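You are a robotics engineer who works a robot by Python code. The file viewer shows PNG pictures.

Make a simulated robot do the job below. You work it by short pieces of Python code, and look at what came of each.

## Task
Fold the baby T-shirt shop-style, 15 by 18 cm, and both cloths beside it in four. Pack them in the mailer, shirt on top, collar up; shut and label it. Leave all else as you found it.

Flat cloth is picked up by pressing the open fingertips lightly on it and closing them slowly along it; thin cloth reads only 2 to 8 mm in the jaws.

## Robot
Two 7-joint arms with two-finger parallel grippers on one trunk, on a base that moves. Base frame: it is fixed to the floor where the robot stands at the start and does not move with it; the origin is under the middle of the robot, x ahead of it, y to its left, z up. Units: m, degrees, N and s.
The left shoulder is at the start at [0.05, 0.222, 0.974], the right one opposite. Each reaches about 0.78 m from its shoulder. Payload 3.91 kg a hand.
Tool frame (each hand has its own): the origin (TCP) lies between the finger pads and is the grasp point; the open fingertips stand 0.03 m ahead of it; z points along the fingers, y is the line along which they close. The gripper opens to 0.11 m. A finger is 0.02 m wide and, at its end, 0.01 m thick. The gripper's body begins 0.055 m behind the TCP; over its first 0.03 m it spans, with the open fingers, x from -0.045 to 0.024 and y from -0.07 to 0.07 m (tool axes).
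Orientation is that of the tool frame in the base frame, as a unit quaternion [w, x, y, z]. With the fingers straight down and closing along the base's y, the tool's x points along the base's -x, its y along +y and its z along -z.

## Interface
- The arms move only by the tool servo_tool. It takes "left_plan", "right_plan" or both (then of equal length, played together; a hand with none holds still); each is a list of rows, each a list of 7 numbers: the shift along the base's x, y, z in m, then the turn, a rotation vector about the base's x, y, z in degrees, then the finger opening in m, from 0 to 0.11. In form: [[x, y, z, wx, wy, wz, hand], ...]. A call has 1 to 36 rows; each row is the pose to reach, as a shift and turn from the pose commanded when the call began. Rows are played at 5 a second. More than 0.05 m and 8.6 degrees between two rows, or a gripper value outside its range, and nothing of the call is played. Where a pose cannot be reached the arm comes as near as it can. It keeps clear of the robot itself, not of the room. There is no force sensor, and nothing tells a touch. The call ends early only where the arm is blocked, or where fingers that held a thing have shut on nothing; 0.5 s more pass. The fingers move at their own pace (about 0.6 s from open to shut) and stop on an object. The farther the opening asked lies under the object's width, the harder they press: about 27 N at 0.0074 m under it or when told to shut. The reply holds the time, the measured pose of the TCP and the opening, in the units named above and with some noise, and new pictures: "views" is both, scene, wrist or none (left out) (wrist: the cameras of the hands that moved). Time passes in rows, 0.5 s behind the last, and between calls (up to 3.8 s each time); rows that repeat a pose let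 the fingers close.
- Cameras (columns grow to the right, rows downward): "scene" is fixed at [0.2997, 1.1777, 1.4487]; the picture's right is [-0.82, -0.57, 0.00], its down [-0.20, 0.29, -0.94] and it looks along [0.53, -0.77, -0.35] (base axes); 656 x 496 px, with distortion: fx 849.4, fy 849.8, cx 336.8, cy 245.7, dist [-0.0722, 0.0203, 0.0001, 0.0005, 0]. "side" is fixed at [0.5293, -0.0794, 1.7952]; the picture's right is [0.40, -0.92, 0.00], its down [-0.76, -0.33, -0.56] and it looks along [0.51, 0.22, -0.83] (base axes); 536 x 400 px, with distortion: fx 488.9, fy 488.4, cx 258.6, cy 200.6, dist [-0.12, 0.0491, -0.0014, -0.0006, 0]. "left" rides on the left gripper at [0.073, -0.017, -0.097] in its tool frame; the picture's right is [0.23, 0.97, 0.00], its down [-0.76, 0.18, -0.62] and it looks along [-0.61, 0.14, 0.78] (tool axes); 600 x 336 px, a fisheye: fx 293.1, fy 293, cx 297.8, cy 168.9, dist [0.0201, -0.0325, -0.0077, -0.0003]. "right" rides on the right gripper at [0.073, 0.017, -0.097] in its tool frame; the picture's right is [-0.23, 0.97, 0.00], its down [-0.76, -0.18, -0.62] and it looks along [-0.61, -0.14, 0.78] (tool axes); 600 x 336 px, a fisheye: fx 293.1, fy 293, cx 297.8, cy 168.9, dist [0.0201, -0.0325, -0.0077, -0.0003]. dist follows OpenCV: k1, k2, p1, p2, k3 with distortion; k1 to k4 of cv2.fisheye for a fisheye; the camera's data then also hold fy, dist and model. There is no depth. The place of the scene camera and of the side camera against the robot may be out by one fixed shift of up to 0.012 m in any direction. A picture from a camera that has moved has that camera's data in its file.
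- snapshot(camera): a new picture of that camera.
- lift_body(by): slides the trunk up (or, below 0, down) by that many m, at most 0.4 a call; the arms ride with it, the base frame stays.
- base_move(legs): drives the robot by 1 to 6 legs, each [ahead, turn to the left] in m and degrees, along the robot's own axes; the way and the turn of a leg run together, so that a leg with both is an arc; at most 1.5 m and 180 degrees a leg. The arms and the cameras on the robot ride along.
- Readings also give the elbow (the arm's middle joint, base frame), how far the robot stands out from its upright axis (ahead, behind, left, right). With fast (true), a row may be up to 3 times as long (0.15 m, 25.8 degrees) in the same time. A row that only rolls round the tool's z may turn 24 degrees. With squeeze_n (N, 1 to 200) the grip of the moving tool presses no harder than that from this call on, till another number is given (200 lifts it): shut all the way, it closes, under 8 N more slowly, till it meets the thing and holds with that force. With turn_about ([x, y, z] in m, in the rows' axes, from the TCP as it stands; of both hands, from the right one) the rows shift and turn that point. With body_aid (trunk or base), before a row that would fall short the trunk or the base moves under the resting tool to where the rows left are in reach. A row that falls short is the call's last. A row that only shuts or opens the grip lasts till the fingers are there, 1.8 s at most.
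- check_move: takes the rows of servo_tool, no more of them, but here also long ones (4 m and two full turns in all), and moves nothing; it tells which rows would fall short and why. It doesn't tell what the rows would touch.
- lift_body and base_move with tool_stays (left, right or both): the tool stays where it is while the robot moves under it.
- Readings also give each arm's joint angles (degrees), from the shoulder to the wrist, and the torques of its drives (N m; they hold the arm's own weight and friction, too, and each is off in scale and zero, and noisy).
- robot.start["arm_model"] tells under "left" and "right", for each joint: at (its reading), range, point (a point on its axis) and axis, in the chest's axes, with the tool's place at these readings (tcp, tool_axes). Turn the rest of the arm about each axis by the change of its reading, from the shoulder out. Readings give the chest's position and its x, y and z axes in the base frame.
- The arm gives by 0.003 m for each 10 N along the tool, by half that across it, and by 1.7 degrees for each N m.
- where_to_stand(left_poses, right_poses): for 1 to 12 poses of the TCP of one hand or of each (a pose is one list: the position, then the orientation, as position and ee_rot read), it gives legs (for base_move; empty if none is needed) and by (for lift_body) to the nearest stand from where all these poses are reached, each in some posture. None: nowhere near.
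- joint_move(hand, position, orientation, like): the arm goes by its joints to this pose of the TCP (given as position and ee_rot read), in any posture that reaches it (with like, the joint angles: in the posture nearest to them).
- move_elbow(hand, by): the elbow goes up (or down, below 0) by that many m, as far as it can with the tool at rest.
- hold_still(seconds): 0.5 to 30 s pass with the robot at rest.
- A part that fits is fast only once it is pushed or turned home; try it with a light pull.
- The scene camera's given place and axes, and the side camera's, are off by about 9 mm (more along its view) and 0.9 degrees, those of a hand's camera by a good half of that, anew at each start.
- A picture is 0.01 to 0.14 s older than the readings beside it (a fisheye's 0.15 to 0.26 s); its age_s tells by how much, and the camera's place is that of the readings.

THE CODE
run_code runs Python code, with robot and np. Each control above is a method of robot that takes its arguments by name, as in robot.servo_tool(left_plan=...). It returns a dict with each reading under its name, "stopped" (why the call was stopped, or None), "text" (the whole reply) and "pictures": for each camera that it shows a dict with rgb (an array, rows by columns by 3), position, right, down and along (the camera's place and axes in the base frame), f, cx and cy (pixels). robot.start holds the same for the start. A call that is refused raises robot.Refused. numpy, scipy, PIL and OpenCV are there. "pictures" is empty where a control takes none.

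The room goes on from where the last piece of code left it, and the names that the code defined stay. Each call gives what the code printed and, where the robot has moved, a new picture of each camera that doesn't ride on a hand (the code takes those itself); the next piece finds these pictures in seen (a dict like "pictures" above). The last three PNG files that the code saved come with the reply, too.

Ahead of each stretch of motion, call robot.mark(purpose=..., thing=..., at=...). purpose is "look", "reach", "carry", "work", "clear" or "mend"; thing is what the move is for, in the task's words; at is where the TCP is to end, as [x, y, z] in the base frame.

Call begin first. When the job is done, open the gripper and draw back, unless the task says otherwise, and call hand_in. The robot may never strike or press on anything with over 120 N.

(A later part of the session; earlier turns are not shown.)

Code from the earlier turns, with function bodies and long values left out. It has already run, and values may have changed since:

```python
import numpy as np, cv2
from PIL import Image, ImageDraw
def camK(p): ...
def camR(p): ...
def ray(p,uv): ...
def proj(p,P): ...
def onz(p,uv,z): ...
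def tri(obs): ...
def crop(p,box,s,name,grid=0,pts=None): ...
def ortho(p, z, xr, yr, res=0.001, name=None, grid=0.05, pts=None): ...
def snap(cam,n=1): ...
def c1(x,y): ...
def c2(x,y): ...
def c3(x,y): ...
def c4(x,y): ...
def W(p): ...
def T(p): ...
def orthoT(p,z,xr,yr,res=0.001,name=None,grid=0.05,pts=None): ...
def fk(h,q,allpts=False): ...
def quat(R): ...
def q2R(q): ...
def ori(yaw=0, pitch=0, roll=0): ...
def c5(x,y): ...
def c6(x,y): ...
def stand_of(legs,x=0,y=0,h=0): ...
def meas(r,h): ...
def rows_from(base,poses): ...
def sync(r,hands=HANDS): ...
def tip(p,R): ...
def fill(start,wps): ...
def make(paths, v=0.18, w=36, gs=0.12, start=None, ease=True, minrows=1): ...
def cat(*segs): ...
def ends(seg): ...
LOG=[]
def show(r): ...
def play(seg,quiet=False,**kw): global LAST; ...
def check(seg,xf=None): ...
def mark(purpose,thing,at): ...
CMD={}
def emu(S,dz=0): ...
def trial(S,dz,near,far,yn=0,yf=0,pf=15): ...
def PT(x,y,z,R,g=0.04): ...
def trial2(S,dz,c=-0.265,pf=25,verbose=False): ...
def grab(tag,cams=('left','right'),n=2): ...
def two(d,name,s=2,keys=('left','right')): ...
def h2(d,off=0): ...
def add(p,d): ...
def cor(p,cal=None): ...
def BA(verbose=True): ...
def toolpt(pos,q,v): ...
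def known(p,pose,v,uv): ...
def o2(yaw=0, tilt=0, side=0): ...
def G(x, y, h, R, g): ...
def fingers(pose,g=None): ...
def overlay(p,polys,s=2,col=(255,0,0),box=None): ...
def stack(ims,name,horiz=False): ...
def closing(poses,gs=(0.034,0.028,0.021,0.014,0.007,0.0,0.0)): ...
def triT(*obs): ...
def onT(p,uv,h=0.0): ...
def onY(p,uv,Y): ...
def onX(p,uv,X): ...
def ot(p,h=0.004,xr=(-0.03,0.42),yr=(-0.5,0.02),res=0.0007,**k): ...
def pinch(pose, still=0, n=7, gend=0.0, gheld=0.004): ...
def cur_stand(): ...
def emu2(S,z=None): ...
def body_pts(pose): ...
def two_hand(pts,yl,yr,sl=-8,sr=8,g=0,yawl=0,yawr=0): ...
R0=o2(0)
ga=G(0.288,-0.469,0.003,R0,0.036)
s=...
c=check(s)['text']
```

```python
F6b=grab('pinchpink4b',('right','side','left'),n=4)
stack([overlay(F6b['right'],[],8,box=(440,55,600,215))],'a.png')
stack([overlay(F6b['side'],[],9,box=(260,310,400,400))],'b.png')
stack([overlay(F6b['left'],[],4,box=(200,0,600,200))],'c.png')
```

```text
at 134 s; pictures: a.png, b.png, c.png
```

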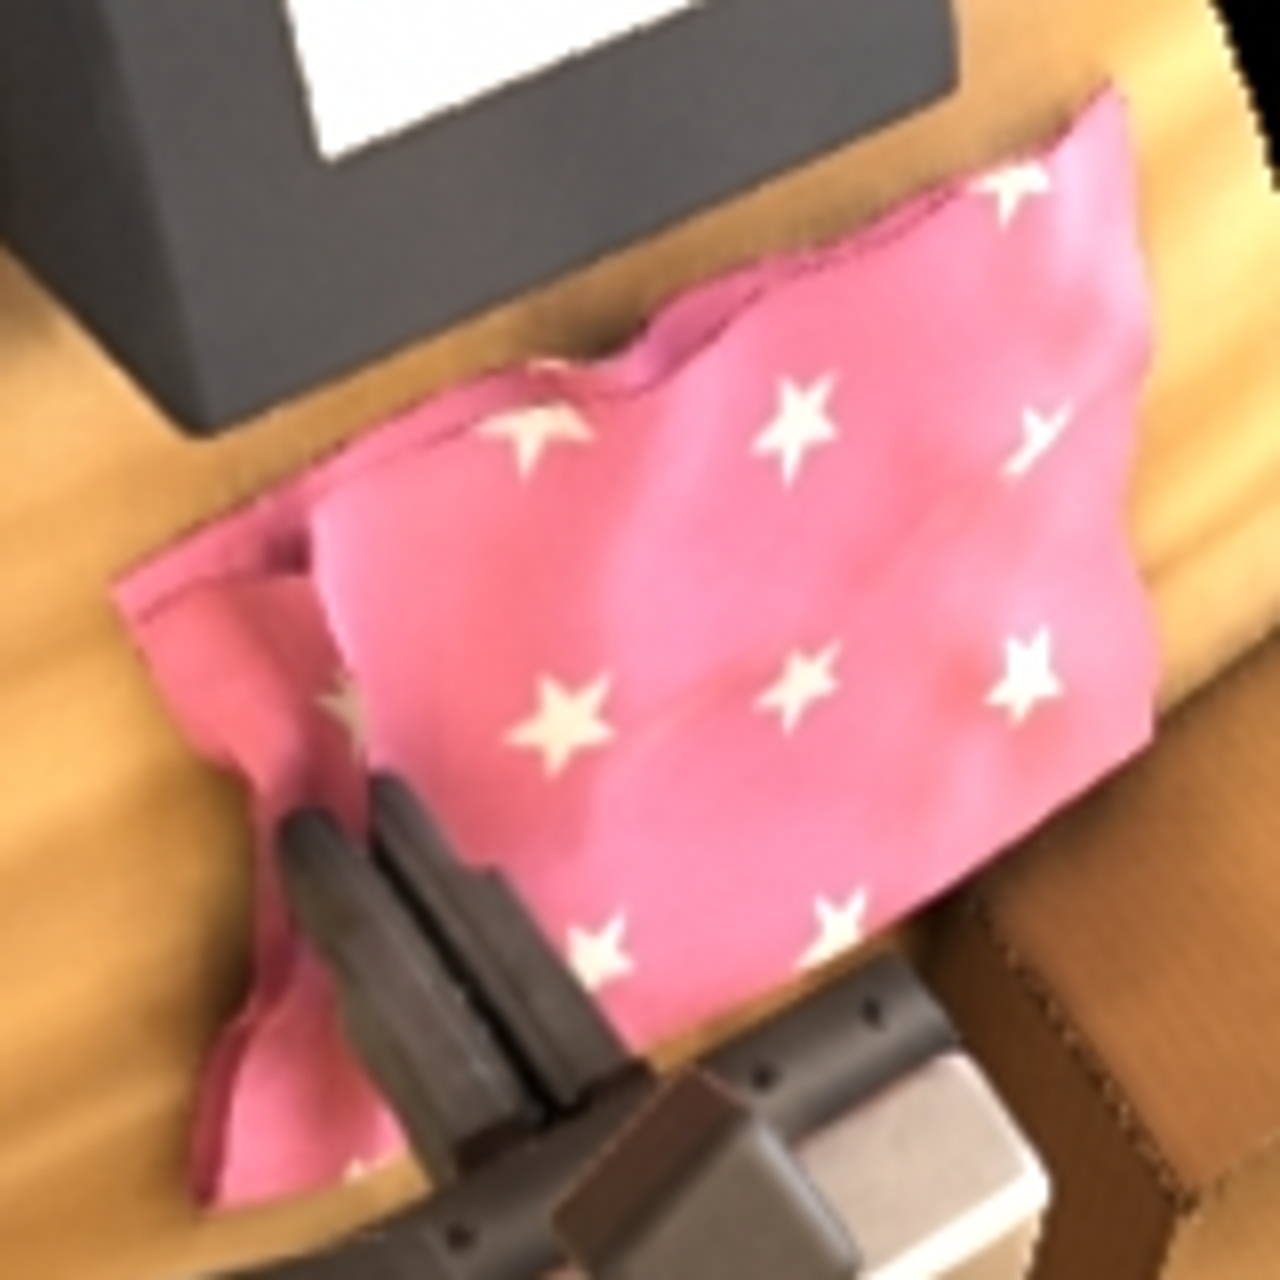

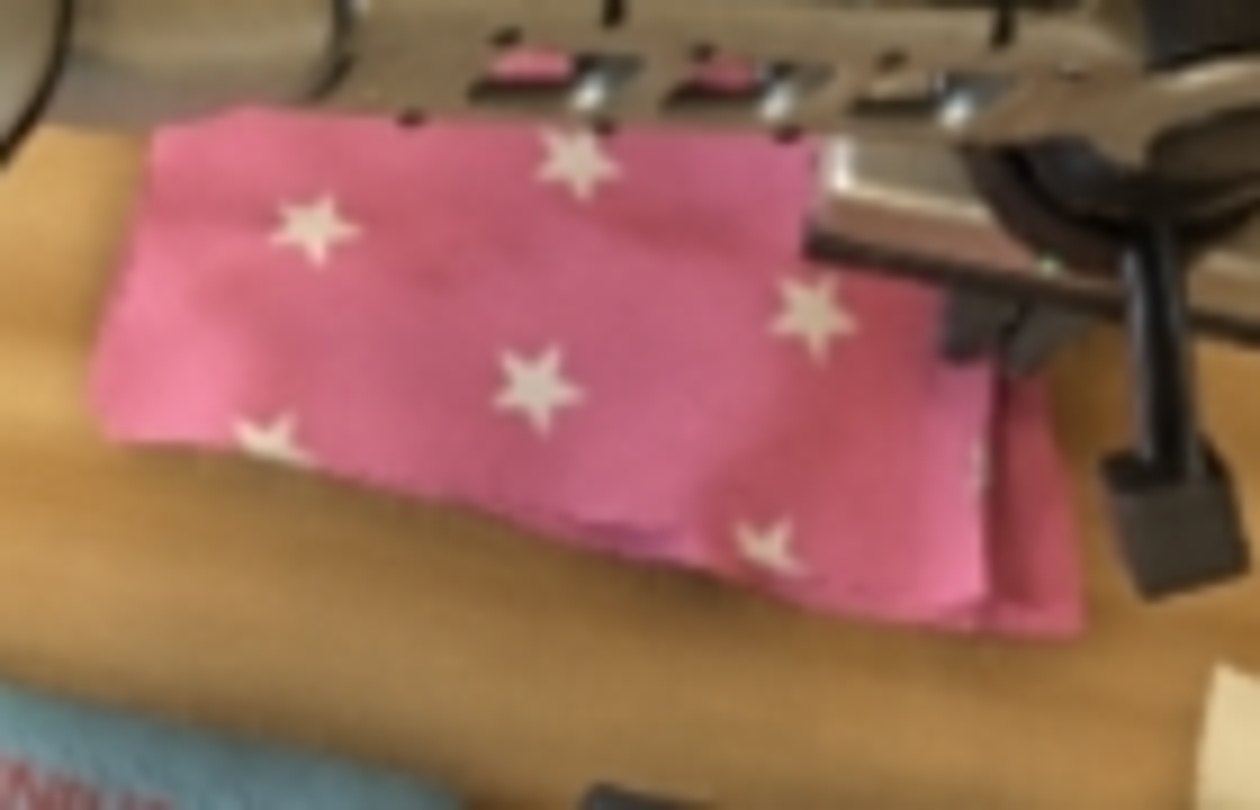

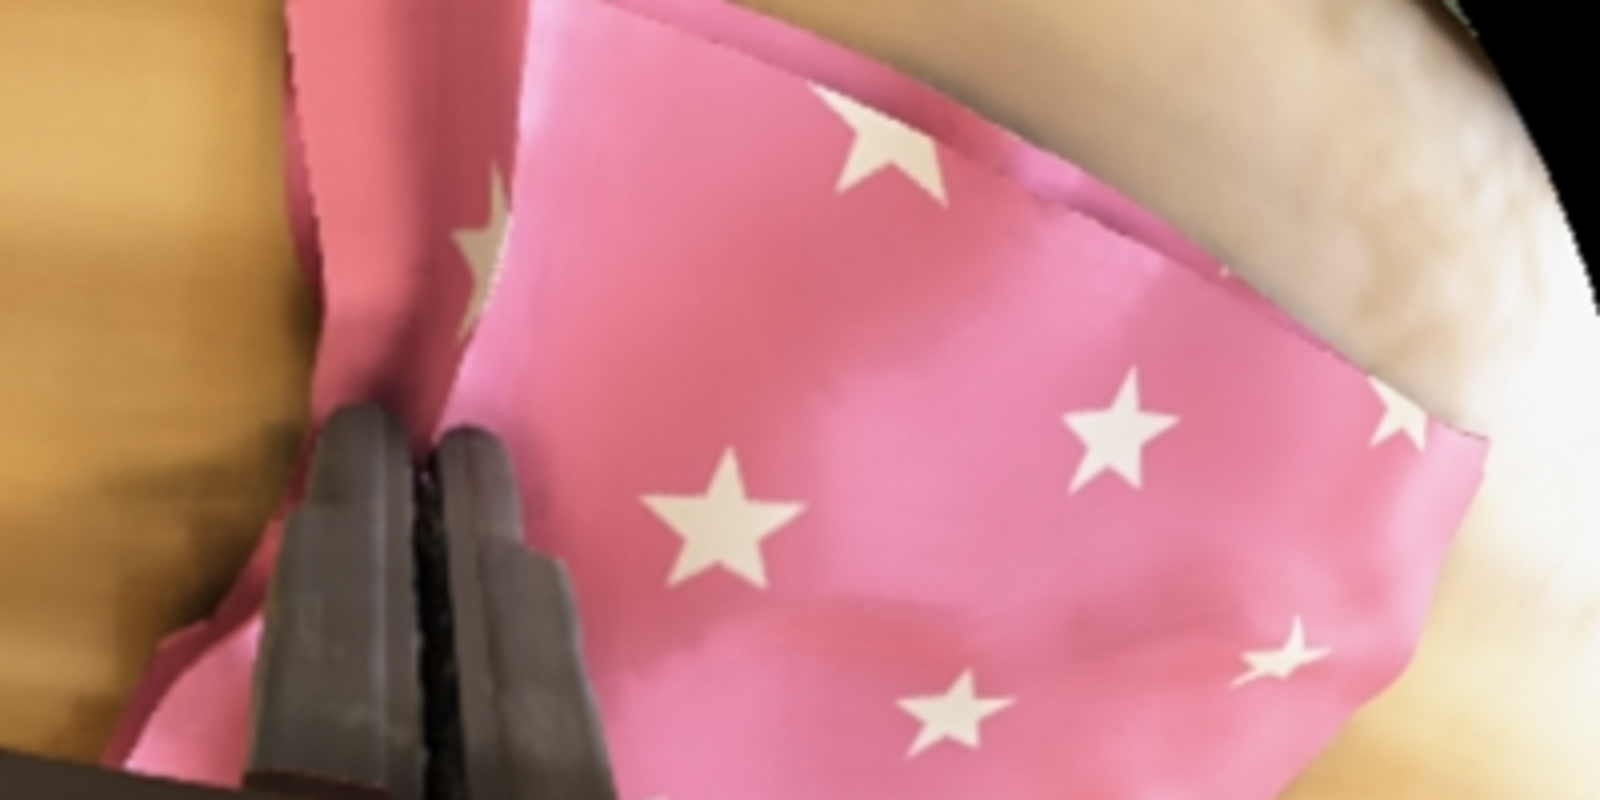

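```python
mark('mend','pink cloth',ga[0])
back=pinch(ga,1,8,gheld=0.005)[:-2][::-1]+[ga]
r=play({'left':back})
F7=grab('reopen',('left','right'))
stack([overlay(F7['right'],[],5,box=(440,55,600,215)),overlay(F7['left'],[],2.5,box=(160,0,600,220))],'a.png',True)
for cmd,r_ in LOG[-3:]:
    p,R=meas(r_,'left'); print(r_['t'],np.degrees(R[2,1]).round(2),r_['left_joint torques'])
```

```text
left tcp [ 0.2883 -0.4687  0.8136] tip [ 0.2884 -0.4688  0.7836] err mm [0.3 0.3 1.6] 0.3deg grip 0.0355 q [88.2, -0.6, -112.8, 54.5, 101.9, -70.4, 71.5] tau [9.65, -1.36, 1.53, -0.73, 0.19, 0.18, -0.1]
right tcp [ 0.0694 -0.5995  0.9441] tip [ 0.0696 -0.5994  0.9141] err mm [-0.6  0.5  0.1] 0.4deg grip 0.041 q [124.5, 50.5, -125.5, 124.3, -76.3, 71.9, -115.3] tau [5.29, -0.95, 2.73, -0.24, -0.25, 0.08, -0.08]
t 135.6 stopped None chest [-0.2094 -0.2991  1.1127]
131.3 -0.46 [9.81, -0.6, 1.4, -0.81, 0.14, -0.08, -0.07]
133.5 -0.35 [9.34, -0.09, 1.14, -0.86, 0.13, -0.19, -0.06]
135.6 -0.13 [9.65, -1.36, 1.53, -0.73, 0.19, 0.18, -0.1]
at 136 s; pictures: scene, side, a.png
```

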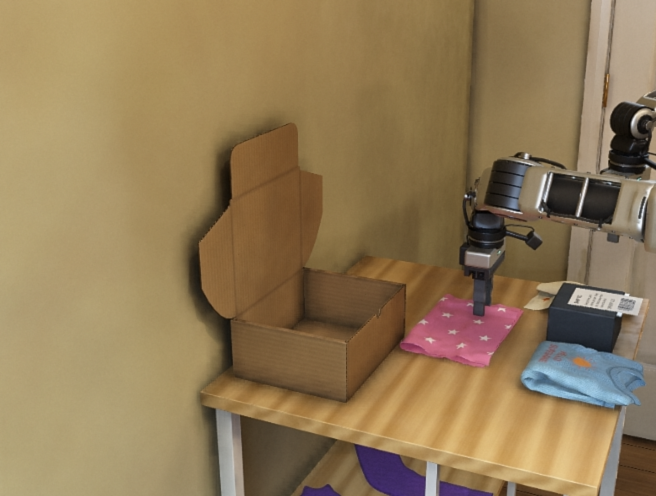

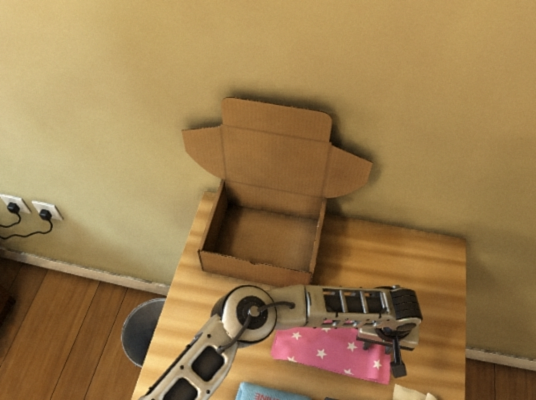

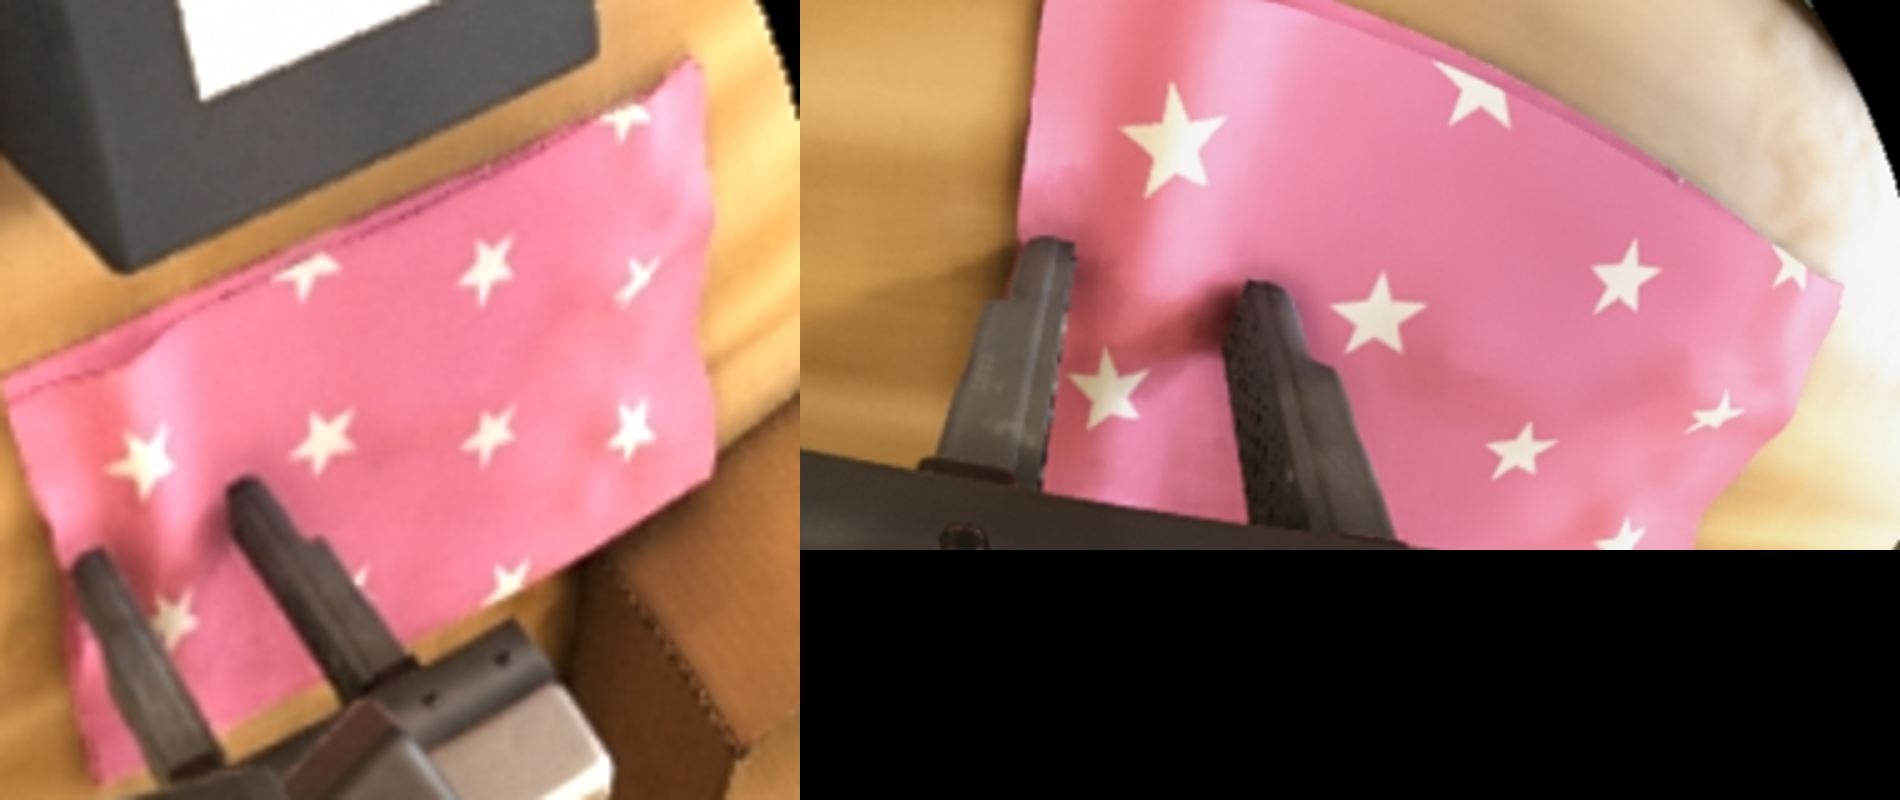

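```python
import inspect
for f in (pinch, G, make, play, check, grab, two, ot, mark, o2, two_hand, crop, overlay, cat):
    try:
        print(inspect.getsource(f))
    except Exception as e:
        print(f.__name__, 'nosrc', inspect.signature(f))
print(CMD)
H1=grab('H1',['scene','side','left','right'],1)
print(type(H1), list(H1.keys()))
```

```text
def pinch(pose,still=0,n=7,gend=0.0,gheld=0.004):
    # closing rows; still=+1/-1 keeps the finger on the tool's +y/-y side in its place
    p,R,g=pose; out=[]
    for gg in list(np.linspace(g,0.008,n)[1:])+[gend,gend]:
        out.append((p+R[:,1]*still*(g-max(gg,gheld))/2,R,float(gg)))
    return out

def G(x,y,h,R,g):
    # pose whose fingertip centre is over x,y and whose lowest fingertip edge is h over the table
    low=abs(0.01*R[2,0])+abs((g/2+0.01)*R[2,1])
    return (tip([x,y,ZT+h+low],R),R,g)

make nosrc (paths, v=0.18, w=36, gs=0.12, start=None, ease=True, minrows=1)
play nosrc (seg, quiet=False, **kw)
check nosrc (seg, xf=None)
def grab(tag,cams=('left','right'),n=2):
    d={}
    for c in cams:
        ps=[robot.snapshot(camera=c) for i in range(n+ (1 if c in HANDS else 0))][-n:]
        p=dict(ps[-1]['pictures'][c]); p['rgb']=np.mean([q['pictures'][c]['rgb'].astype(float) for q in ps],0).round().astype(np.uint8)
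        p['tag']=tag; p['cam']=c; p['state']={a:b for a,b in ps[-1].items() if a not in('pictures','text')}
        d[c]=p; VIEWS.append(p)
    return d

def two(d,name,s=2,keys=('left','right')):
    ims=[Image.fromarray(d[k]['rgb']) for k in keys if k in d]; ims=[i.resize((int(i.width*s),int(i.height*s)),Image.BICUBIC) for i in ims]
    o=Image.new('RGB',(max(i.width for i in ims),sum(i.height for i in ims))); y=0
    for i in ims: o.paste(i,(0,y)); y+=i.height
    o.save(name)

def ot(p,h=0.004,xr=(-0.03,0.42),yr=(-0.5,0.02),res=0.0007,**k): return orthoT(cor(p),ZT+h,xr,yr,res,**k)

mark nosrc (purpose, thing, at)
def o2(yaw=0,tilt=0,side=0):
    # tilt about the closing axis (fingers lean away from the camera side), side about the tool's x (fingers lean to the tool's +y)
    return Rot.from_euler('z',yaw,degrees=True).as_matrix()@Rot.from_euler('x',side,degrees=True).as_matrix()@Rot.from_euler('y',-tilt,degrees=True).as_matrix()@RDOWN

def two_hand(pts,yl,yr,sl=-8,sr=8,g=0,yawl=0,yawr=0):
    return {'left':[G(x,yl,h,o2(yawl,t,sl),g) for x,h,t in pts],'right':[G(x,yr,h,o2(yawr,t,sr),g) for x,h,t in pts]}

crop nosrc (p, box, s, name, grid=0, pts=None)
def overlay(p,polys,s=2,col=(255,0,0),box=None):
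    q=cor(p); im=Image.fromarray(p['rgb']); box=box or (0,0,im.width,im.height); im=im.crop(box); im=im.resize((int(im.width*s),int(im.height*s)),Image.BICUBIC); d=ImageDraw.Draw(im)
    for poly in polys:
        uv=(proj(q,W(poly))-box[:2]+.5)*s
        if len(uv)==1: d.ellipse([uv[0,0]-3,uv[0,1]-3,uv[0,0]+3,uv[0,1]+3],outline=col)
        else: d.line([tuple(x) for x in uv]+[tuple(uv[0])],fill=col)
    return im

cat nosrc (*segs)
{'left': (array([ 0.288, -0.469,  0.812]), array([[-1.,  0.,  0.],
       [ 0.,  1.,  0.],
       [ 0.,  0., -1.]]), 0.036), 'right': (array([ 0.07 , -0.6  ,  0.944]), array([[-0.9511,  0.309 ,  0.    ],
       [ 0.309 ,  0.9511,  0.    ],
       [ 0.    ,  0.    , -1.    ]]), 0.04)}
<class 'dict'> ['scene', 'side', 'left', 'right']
at 136 s; pictures: none, as the robot has not moved
```

```python
two(H1,'h1a.png',2,('left','right'))
two(H1,'h1b.png',2,('scene','side'))
ot(H1['side'],0.004,(-0.05,0.62),(-0.70,0.02),0.0008,grid=0.05,name='h1c.png')
print(H1['left']['state'])
```

```text
{'stopped': None, 'taken': ''}
at 136 s; pictures: h1a.png, h1b.png, h1c.png
```

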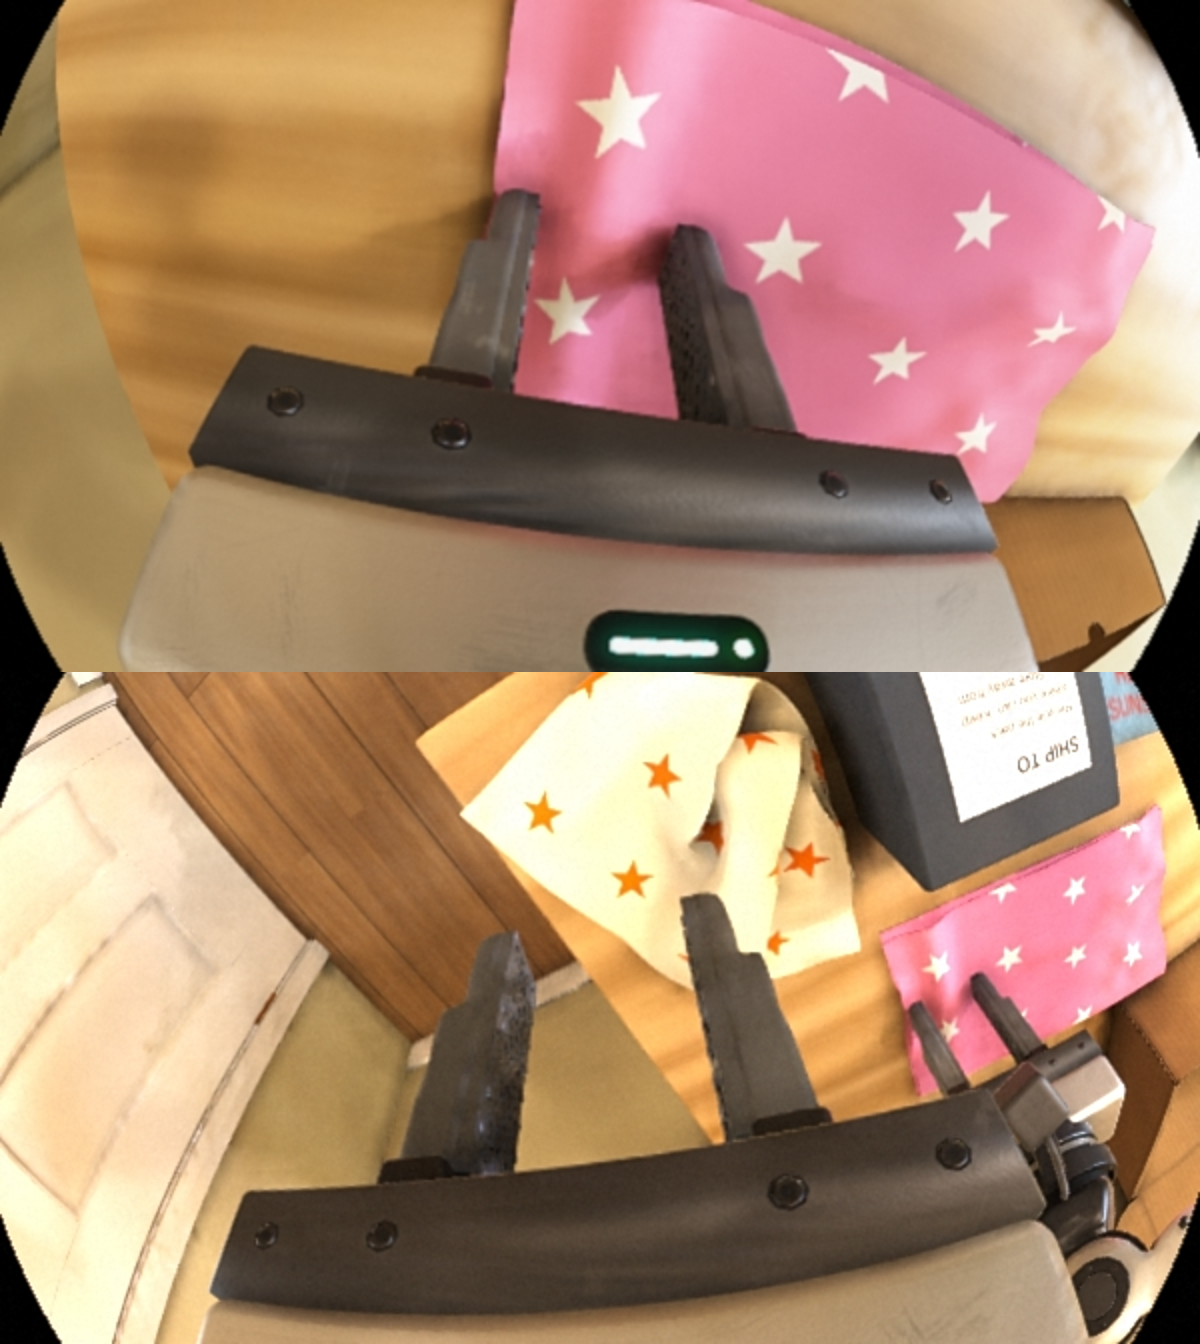

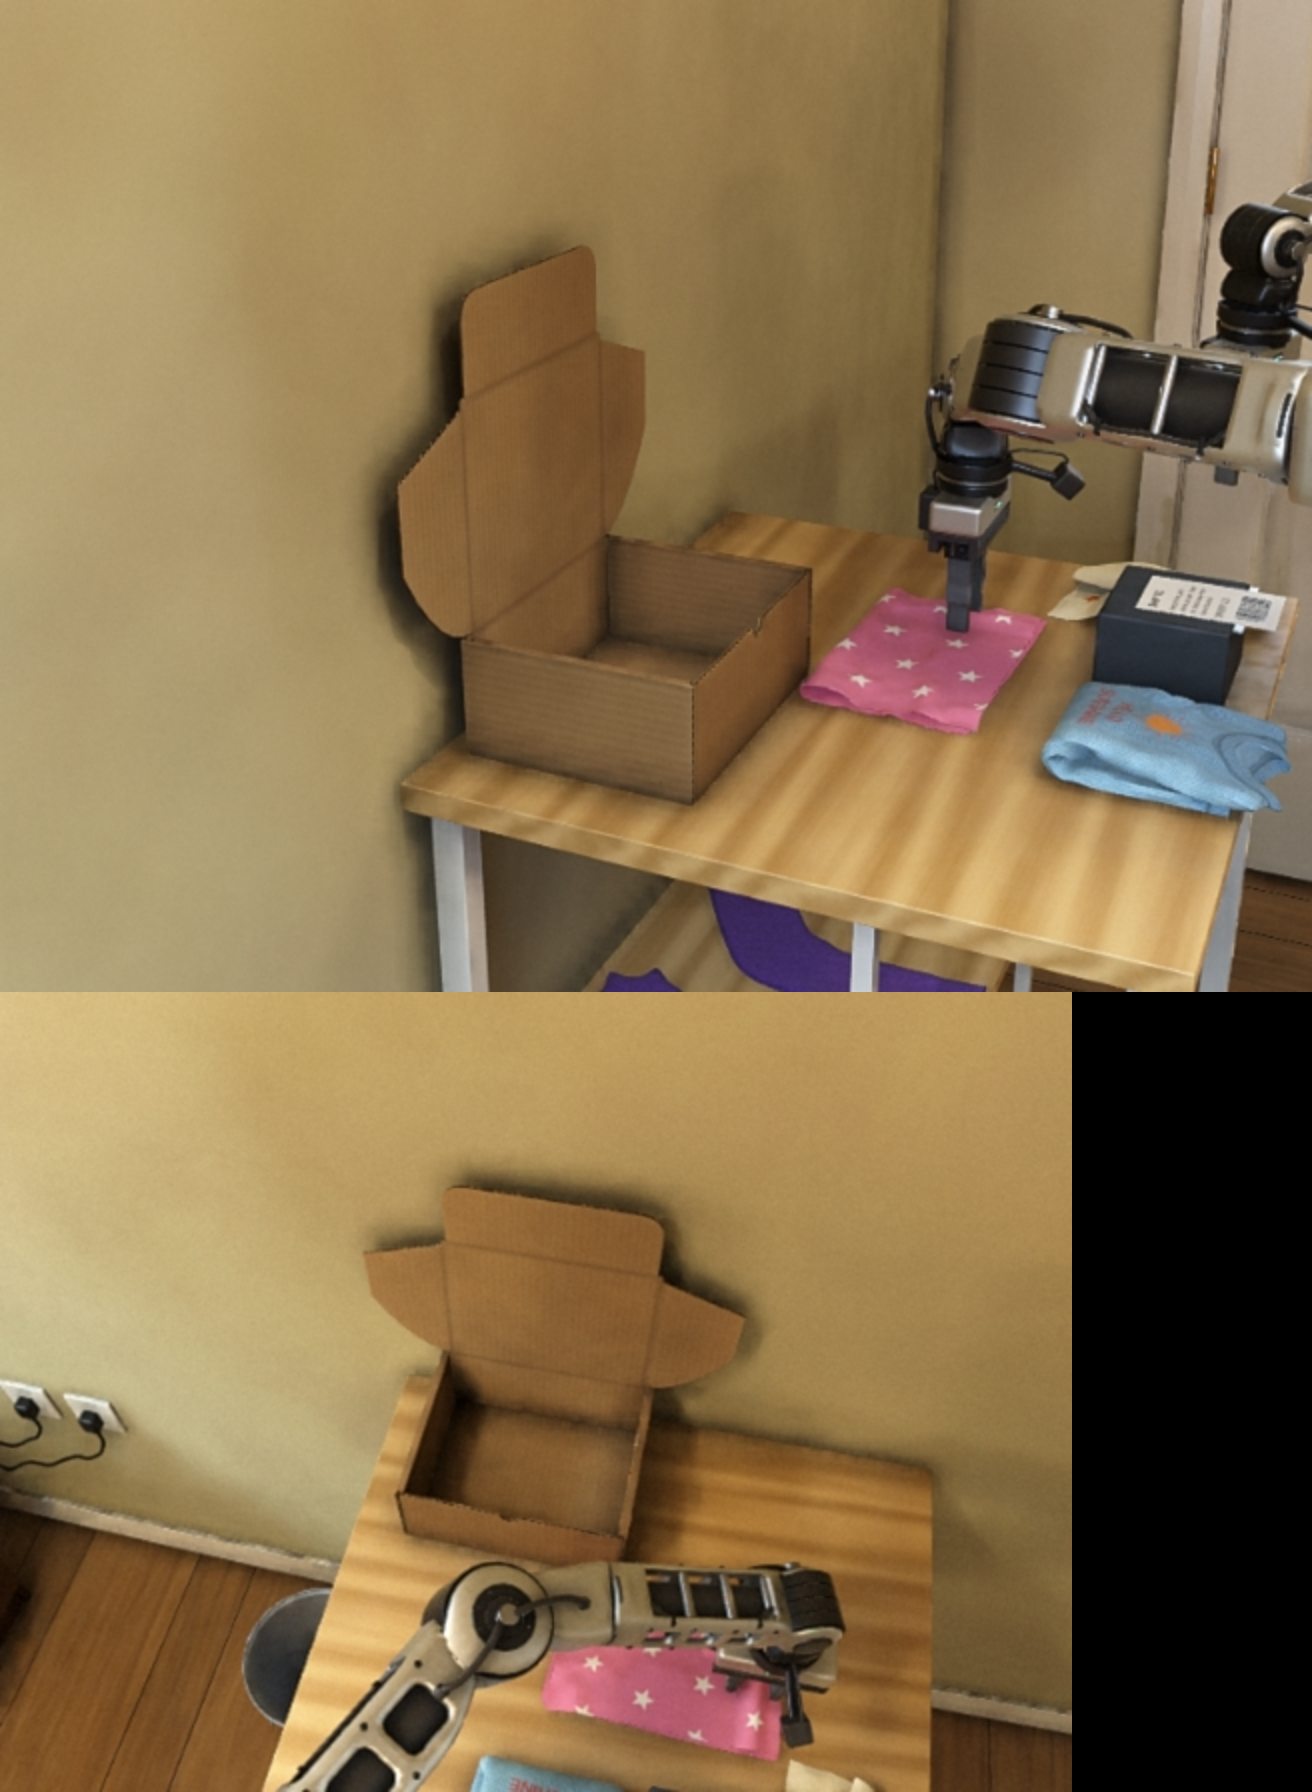

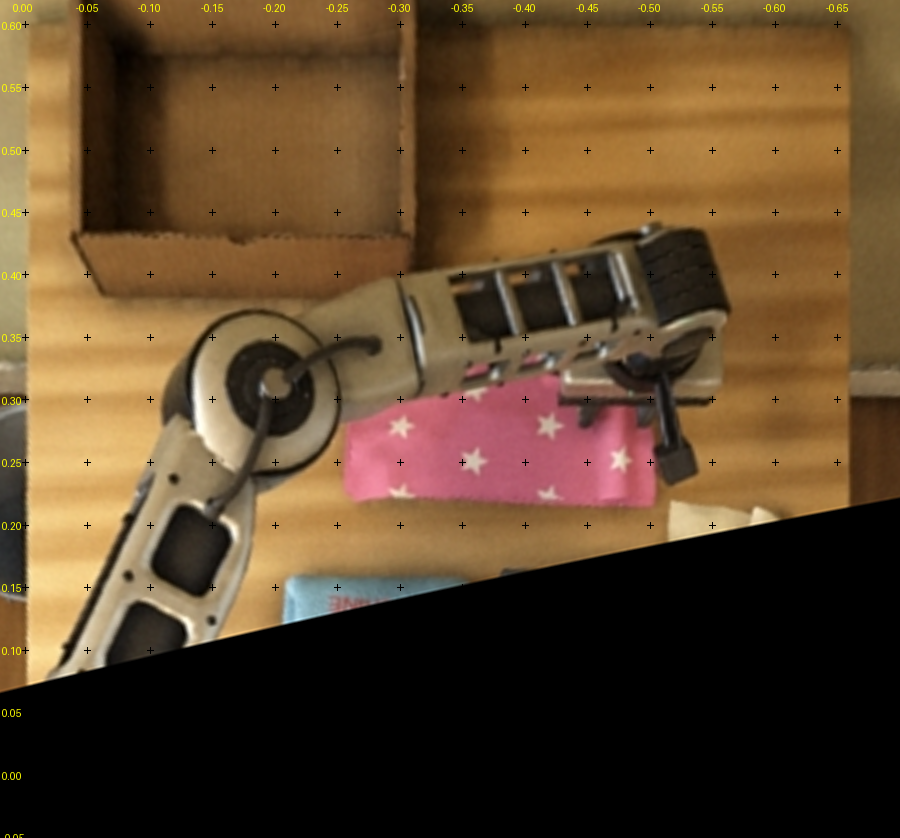

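```python
mark('mend','pink cloth',[0.288,-0.455,0.81])
Rb=o2(0,0,-0.5)
gb=G(0.288,-0.469,-0.0005,Rb,0.036)
seg={'left':[gb,gb]+pinch(gb,1,9)}
print(check(seg)['text'])
r=play(seg)
H2=grab('H2',['left','right','scene'],1)
two(H2,'h2a.png',2,('left','right'))
crop(H2['scene'],(380,240,560,380),6,'h2b.png')
```

```text
every row is in reach
left tcp [ 0.2879 -0.4551  0.8132] tip [ 0.2881 -0.4557  0.7832] err mm [-0.1 -2.4  4.6] 0.6deg grip 0.007 q [89.6, 2.8, -114.4, 60.0, 102.5, -67.7, 72.9] tau [7.55, 0.42, -0.08, -0.53, 0.04, -0.42, -0.1]
right tcp [ 0.0692 -0.5995  0.9441] tip [ 0.0694 -0.5994  0.9141] err mm [-0.8  0.5  0.1] 0.4deg grip 0.041 q [124.4, 50.5, -125.6, 124.3, -76.3, 71.8, -115.3] tau [5.38, -0.91, 2.51, -0.5, -0.25, 0.13, -0.01]
t 138.1 stopped None chest [-0.2097 -0.2993  1.1132]
at 138 s; pictures: scene, side, h2a.png, h2b.png
```

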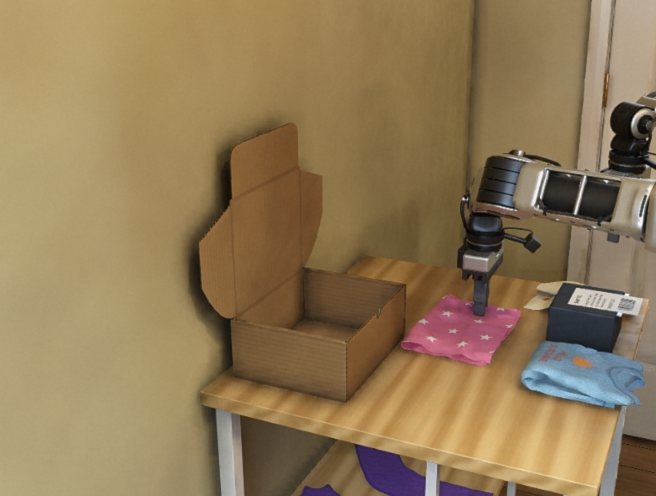

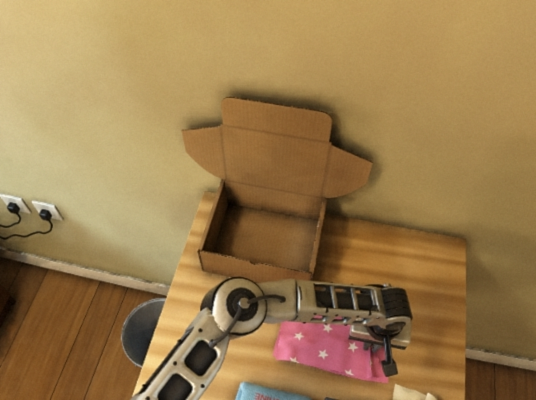

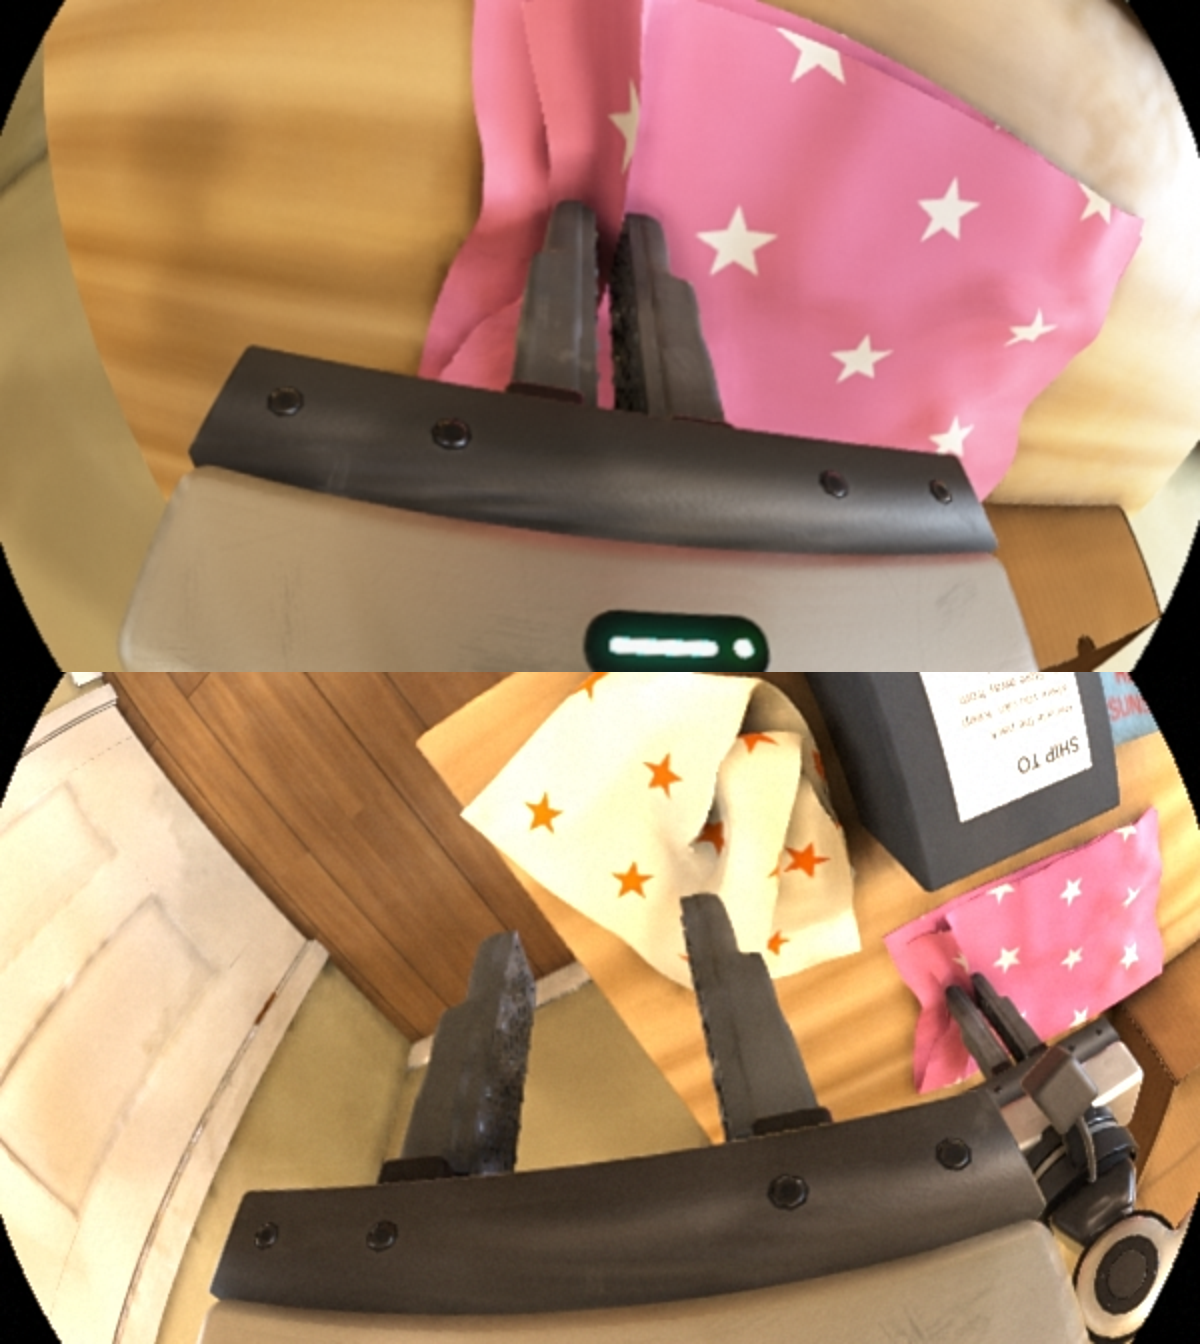

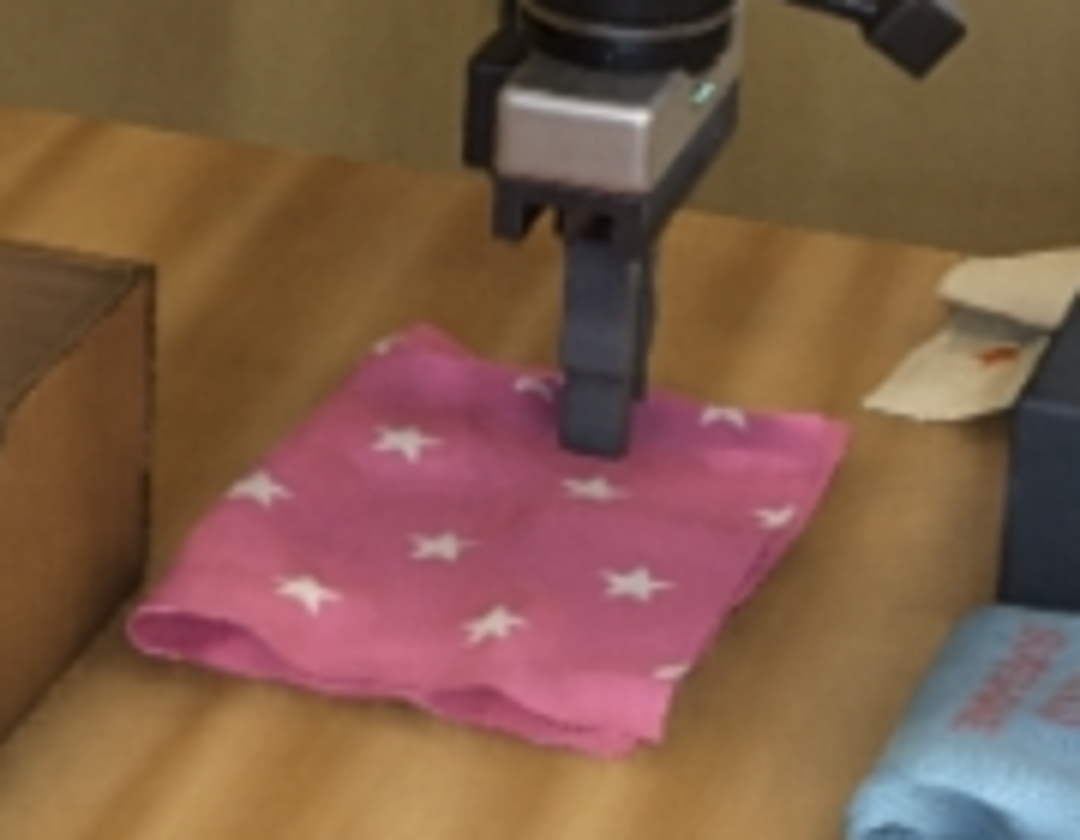

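```python
X=0.288
pts=[(-0.450,0.020,0),(-0.428,0.048,-10),(-0.39,0.068,-22),(-0.35,0.062,-34),(-0.32,0.038,-43),(-0.304,0.010,-45)]
path=[G(X,y,h,o2(0,0,s),0.0) for y,h,s in pts]
seg=make({'left':path},v=0.11,w=30)
print(len(seg['left']),check(seg)['text'])
bp=body_pts(path[-1]); print(np.array(bp).min(0),np.array(bp).max(0))
```

```text
12 every row is in reach
[ 0.264  -0.2828  0.8173] [ 0.333  -0.1732  0.9269]
at 138 s; pictures: scene, side
```

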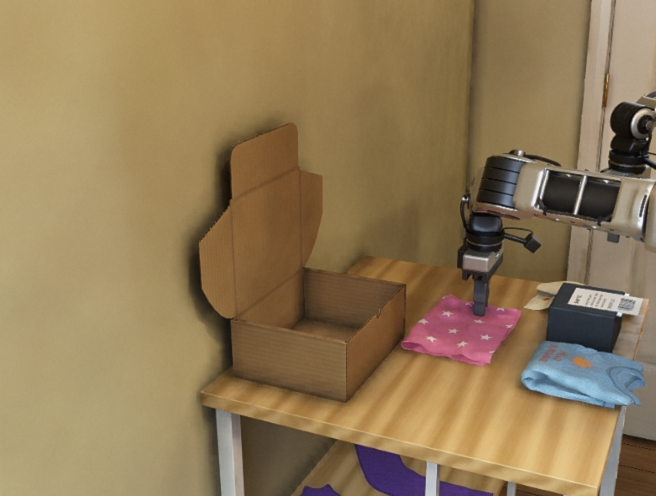

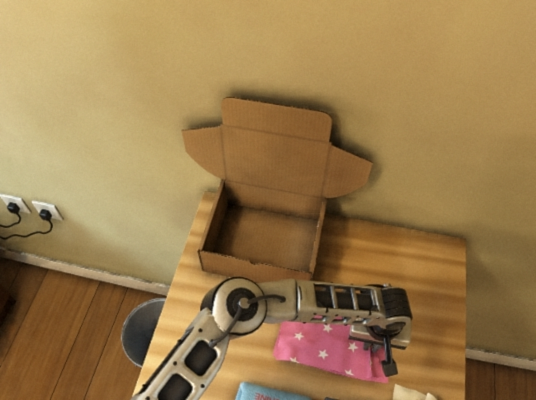

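```python
mark('work','pink cloth',[0.288,-0.285,0.815])
rows=seg['left']
r=play({'left':rows[:6]})
H3=grab('H3',['left','right','scene'],1)
two(H3,'h3a.png',2,('left','right'))
crop(H3['scene'],(380,240,560,380),6,'h3b.png')
```

```text
left tcp [ 0.2877 -0.3726  0.8789] tip [ 0.2878 -0.3846  0.8514] err mm [-0.3  0.1  0.5] 0.2deg grip 0.0024 q [95.6, 35.1, -109.0, 93.5, 101.0, -51.3, 71.7] tau [9.31, -1.26, 3.55, -0.78, 0.38, 0.23, -0.07]
right tcp [ 0.0697 -0.5999  0.9441] tip [ 0.0698 -0.5998  0.9141] err mm [-0.3  0.1  0.1] 0.4deg grip 0.041 q [124.4, 50.6, -125.6, 124.3, -76.3, 71.9, -115.3] tau [5.13, -1.07, 2.65, -0.07, -0.27, 0.09, -0.02]
t 140.0 stopped None chest [-0.209  -0.2994  1.1131]
at 140 s; pictures: scene, side, h3a.png, h3b.png
```

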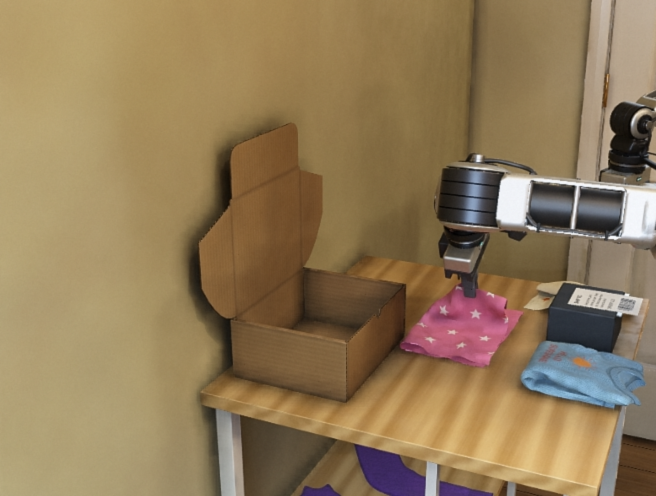

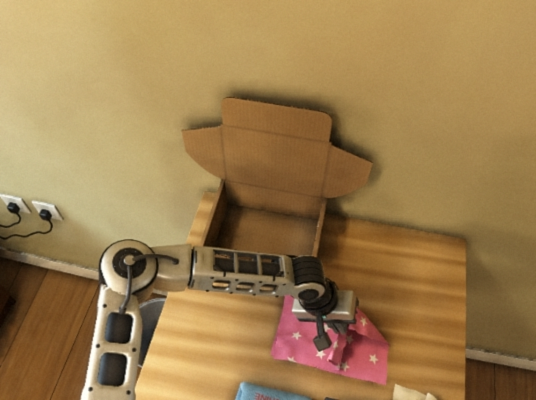

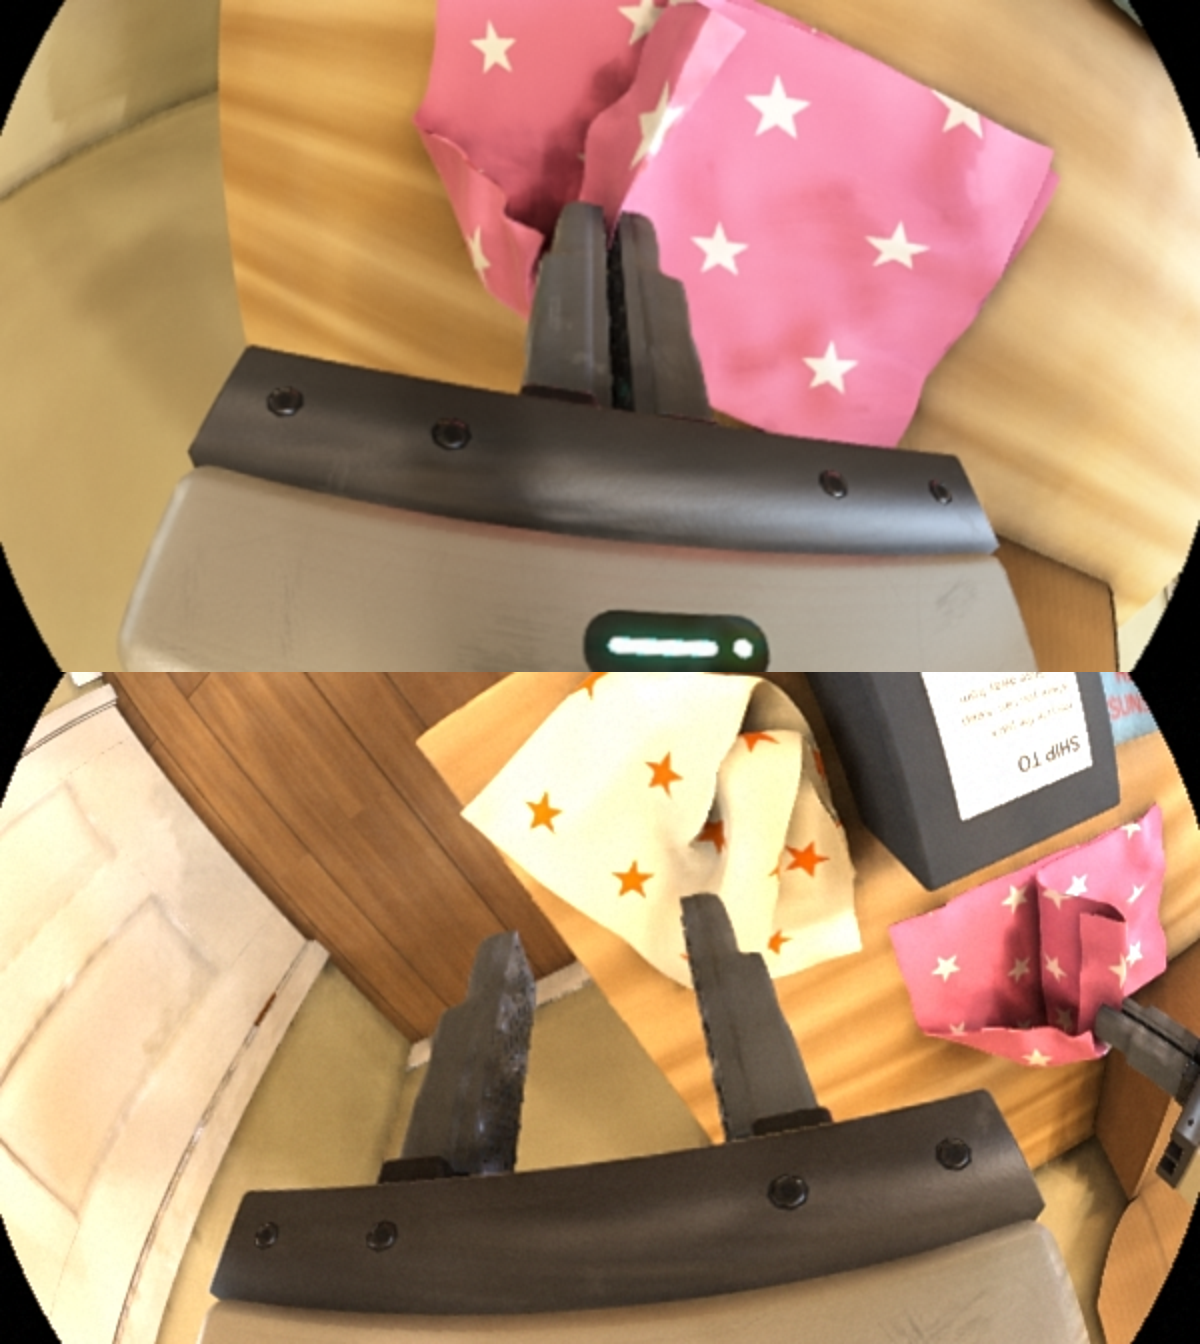

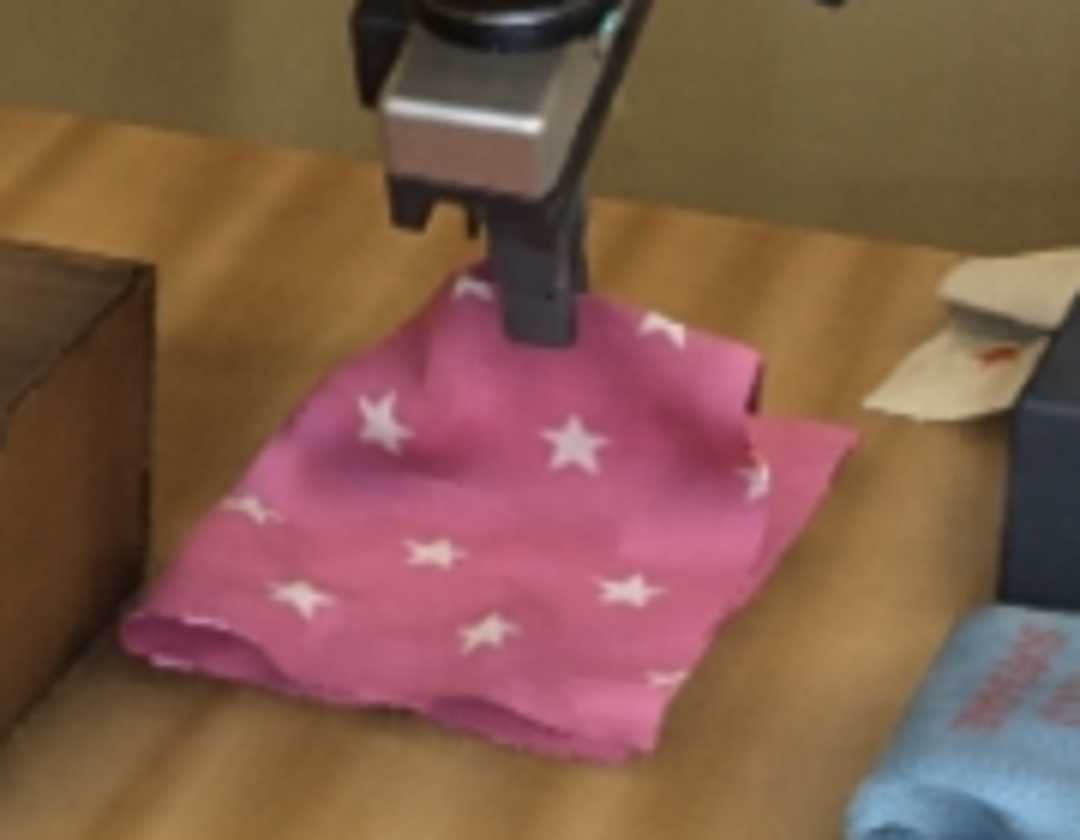

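```python
S3=grab('H3s',['side'],2)
a=ot(H3['right'],0.002,(0.18,0.42),(-0.56,-0.22),0.0005,grid=0.02)
b=ot(S3['side'],0.002,(0.18,0.42),(-0.56,-0.22),0.0005,grid=0.02)
c=ot(H2['right'],0.002,(0.18,0.42),(-0.56,-0.22),0.0005,grid=0.02)
d=ot(H1['right'],0.002,(0.18,0.42),(-0.56,-0.22),0.0005,grid=0.02)
stack([stack([a,b],'t1.png',True),stack([c,d],'t2.png',True)],'h4.png',False) if False else None
def grid2(ims,name):
    w=max(i.width for i in ims); h=max(i.height for i in ims)
    o=Image.new('RGB',(2*w,h*((len(ims)+1)//2)))
    for k,i in enumerate(ims): o.paste(i,((k%2)*w,(k//2)*h))
    o.save(name)
print(type(a))
grid2([a,b,c,d],'h4.png')
```

```text
<class 'PIL.Image.Image'>
at 140 s; pictures: h4.png
```

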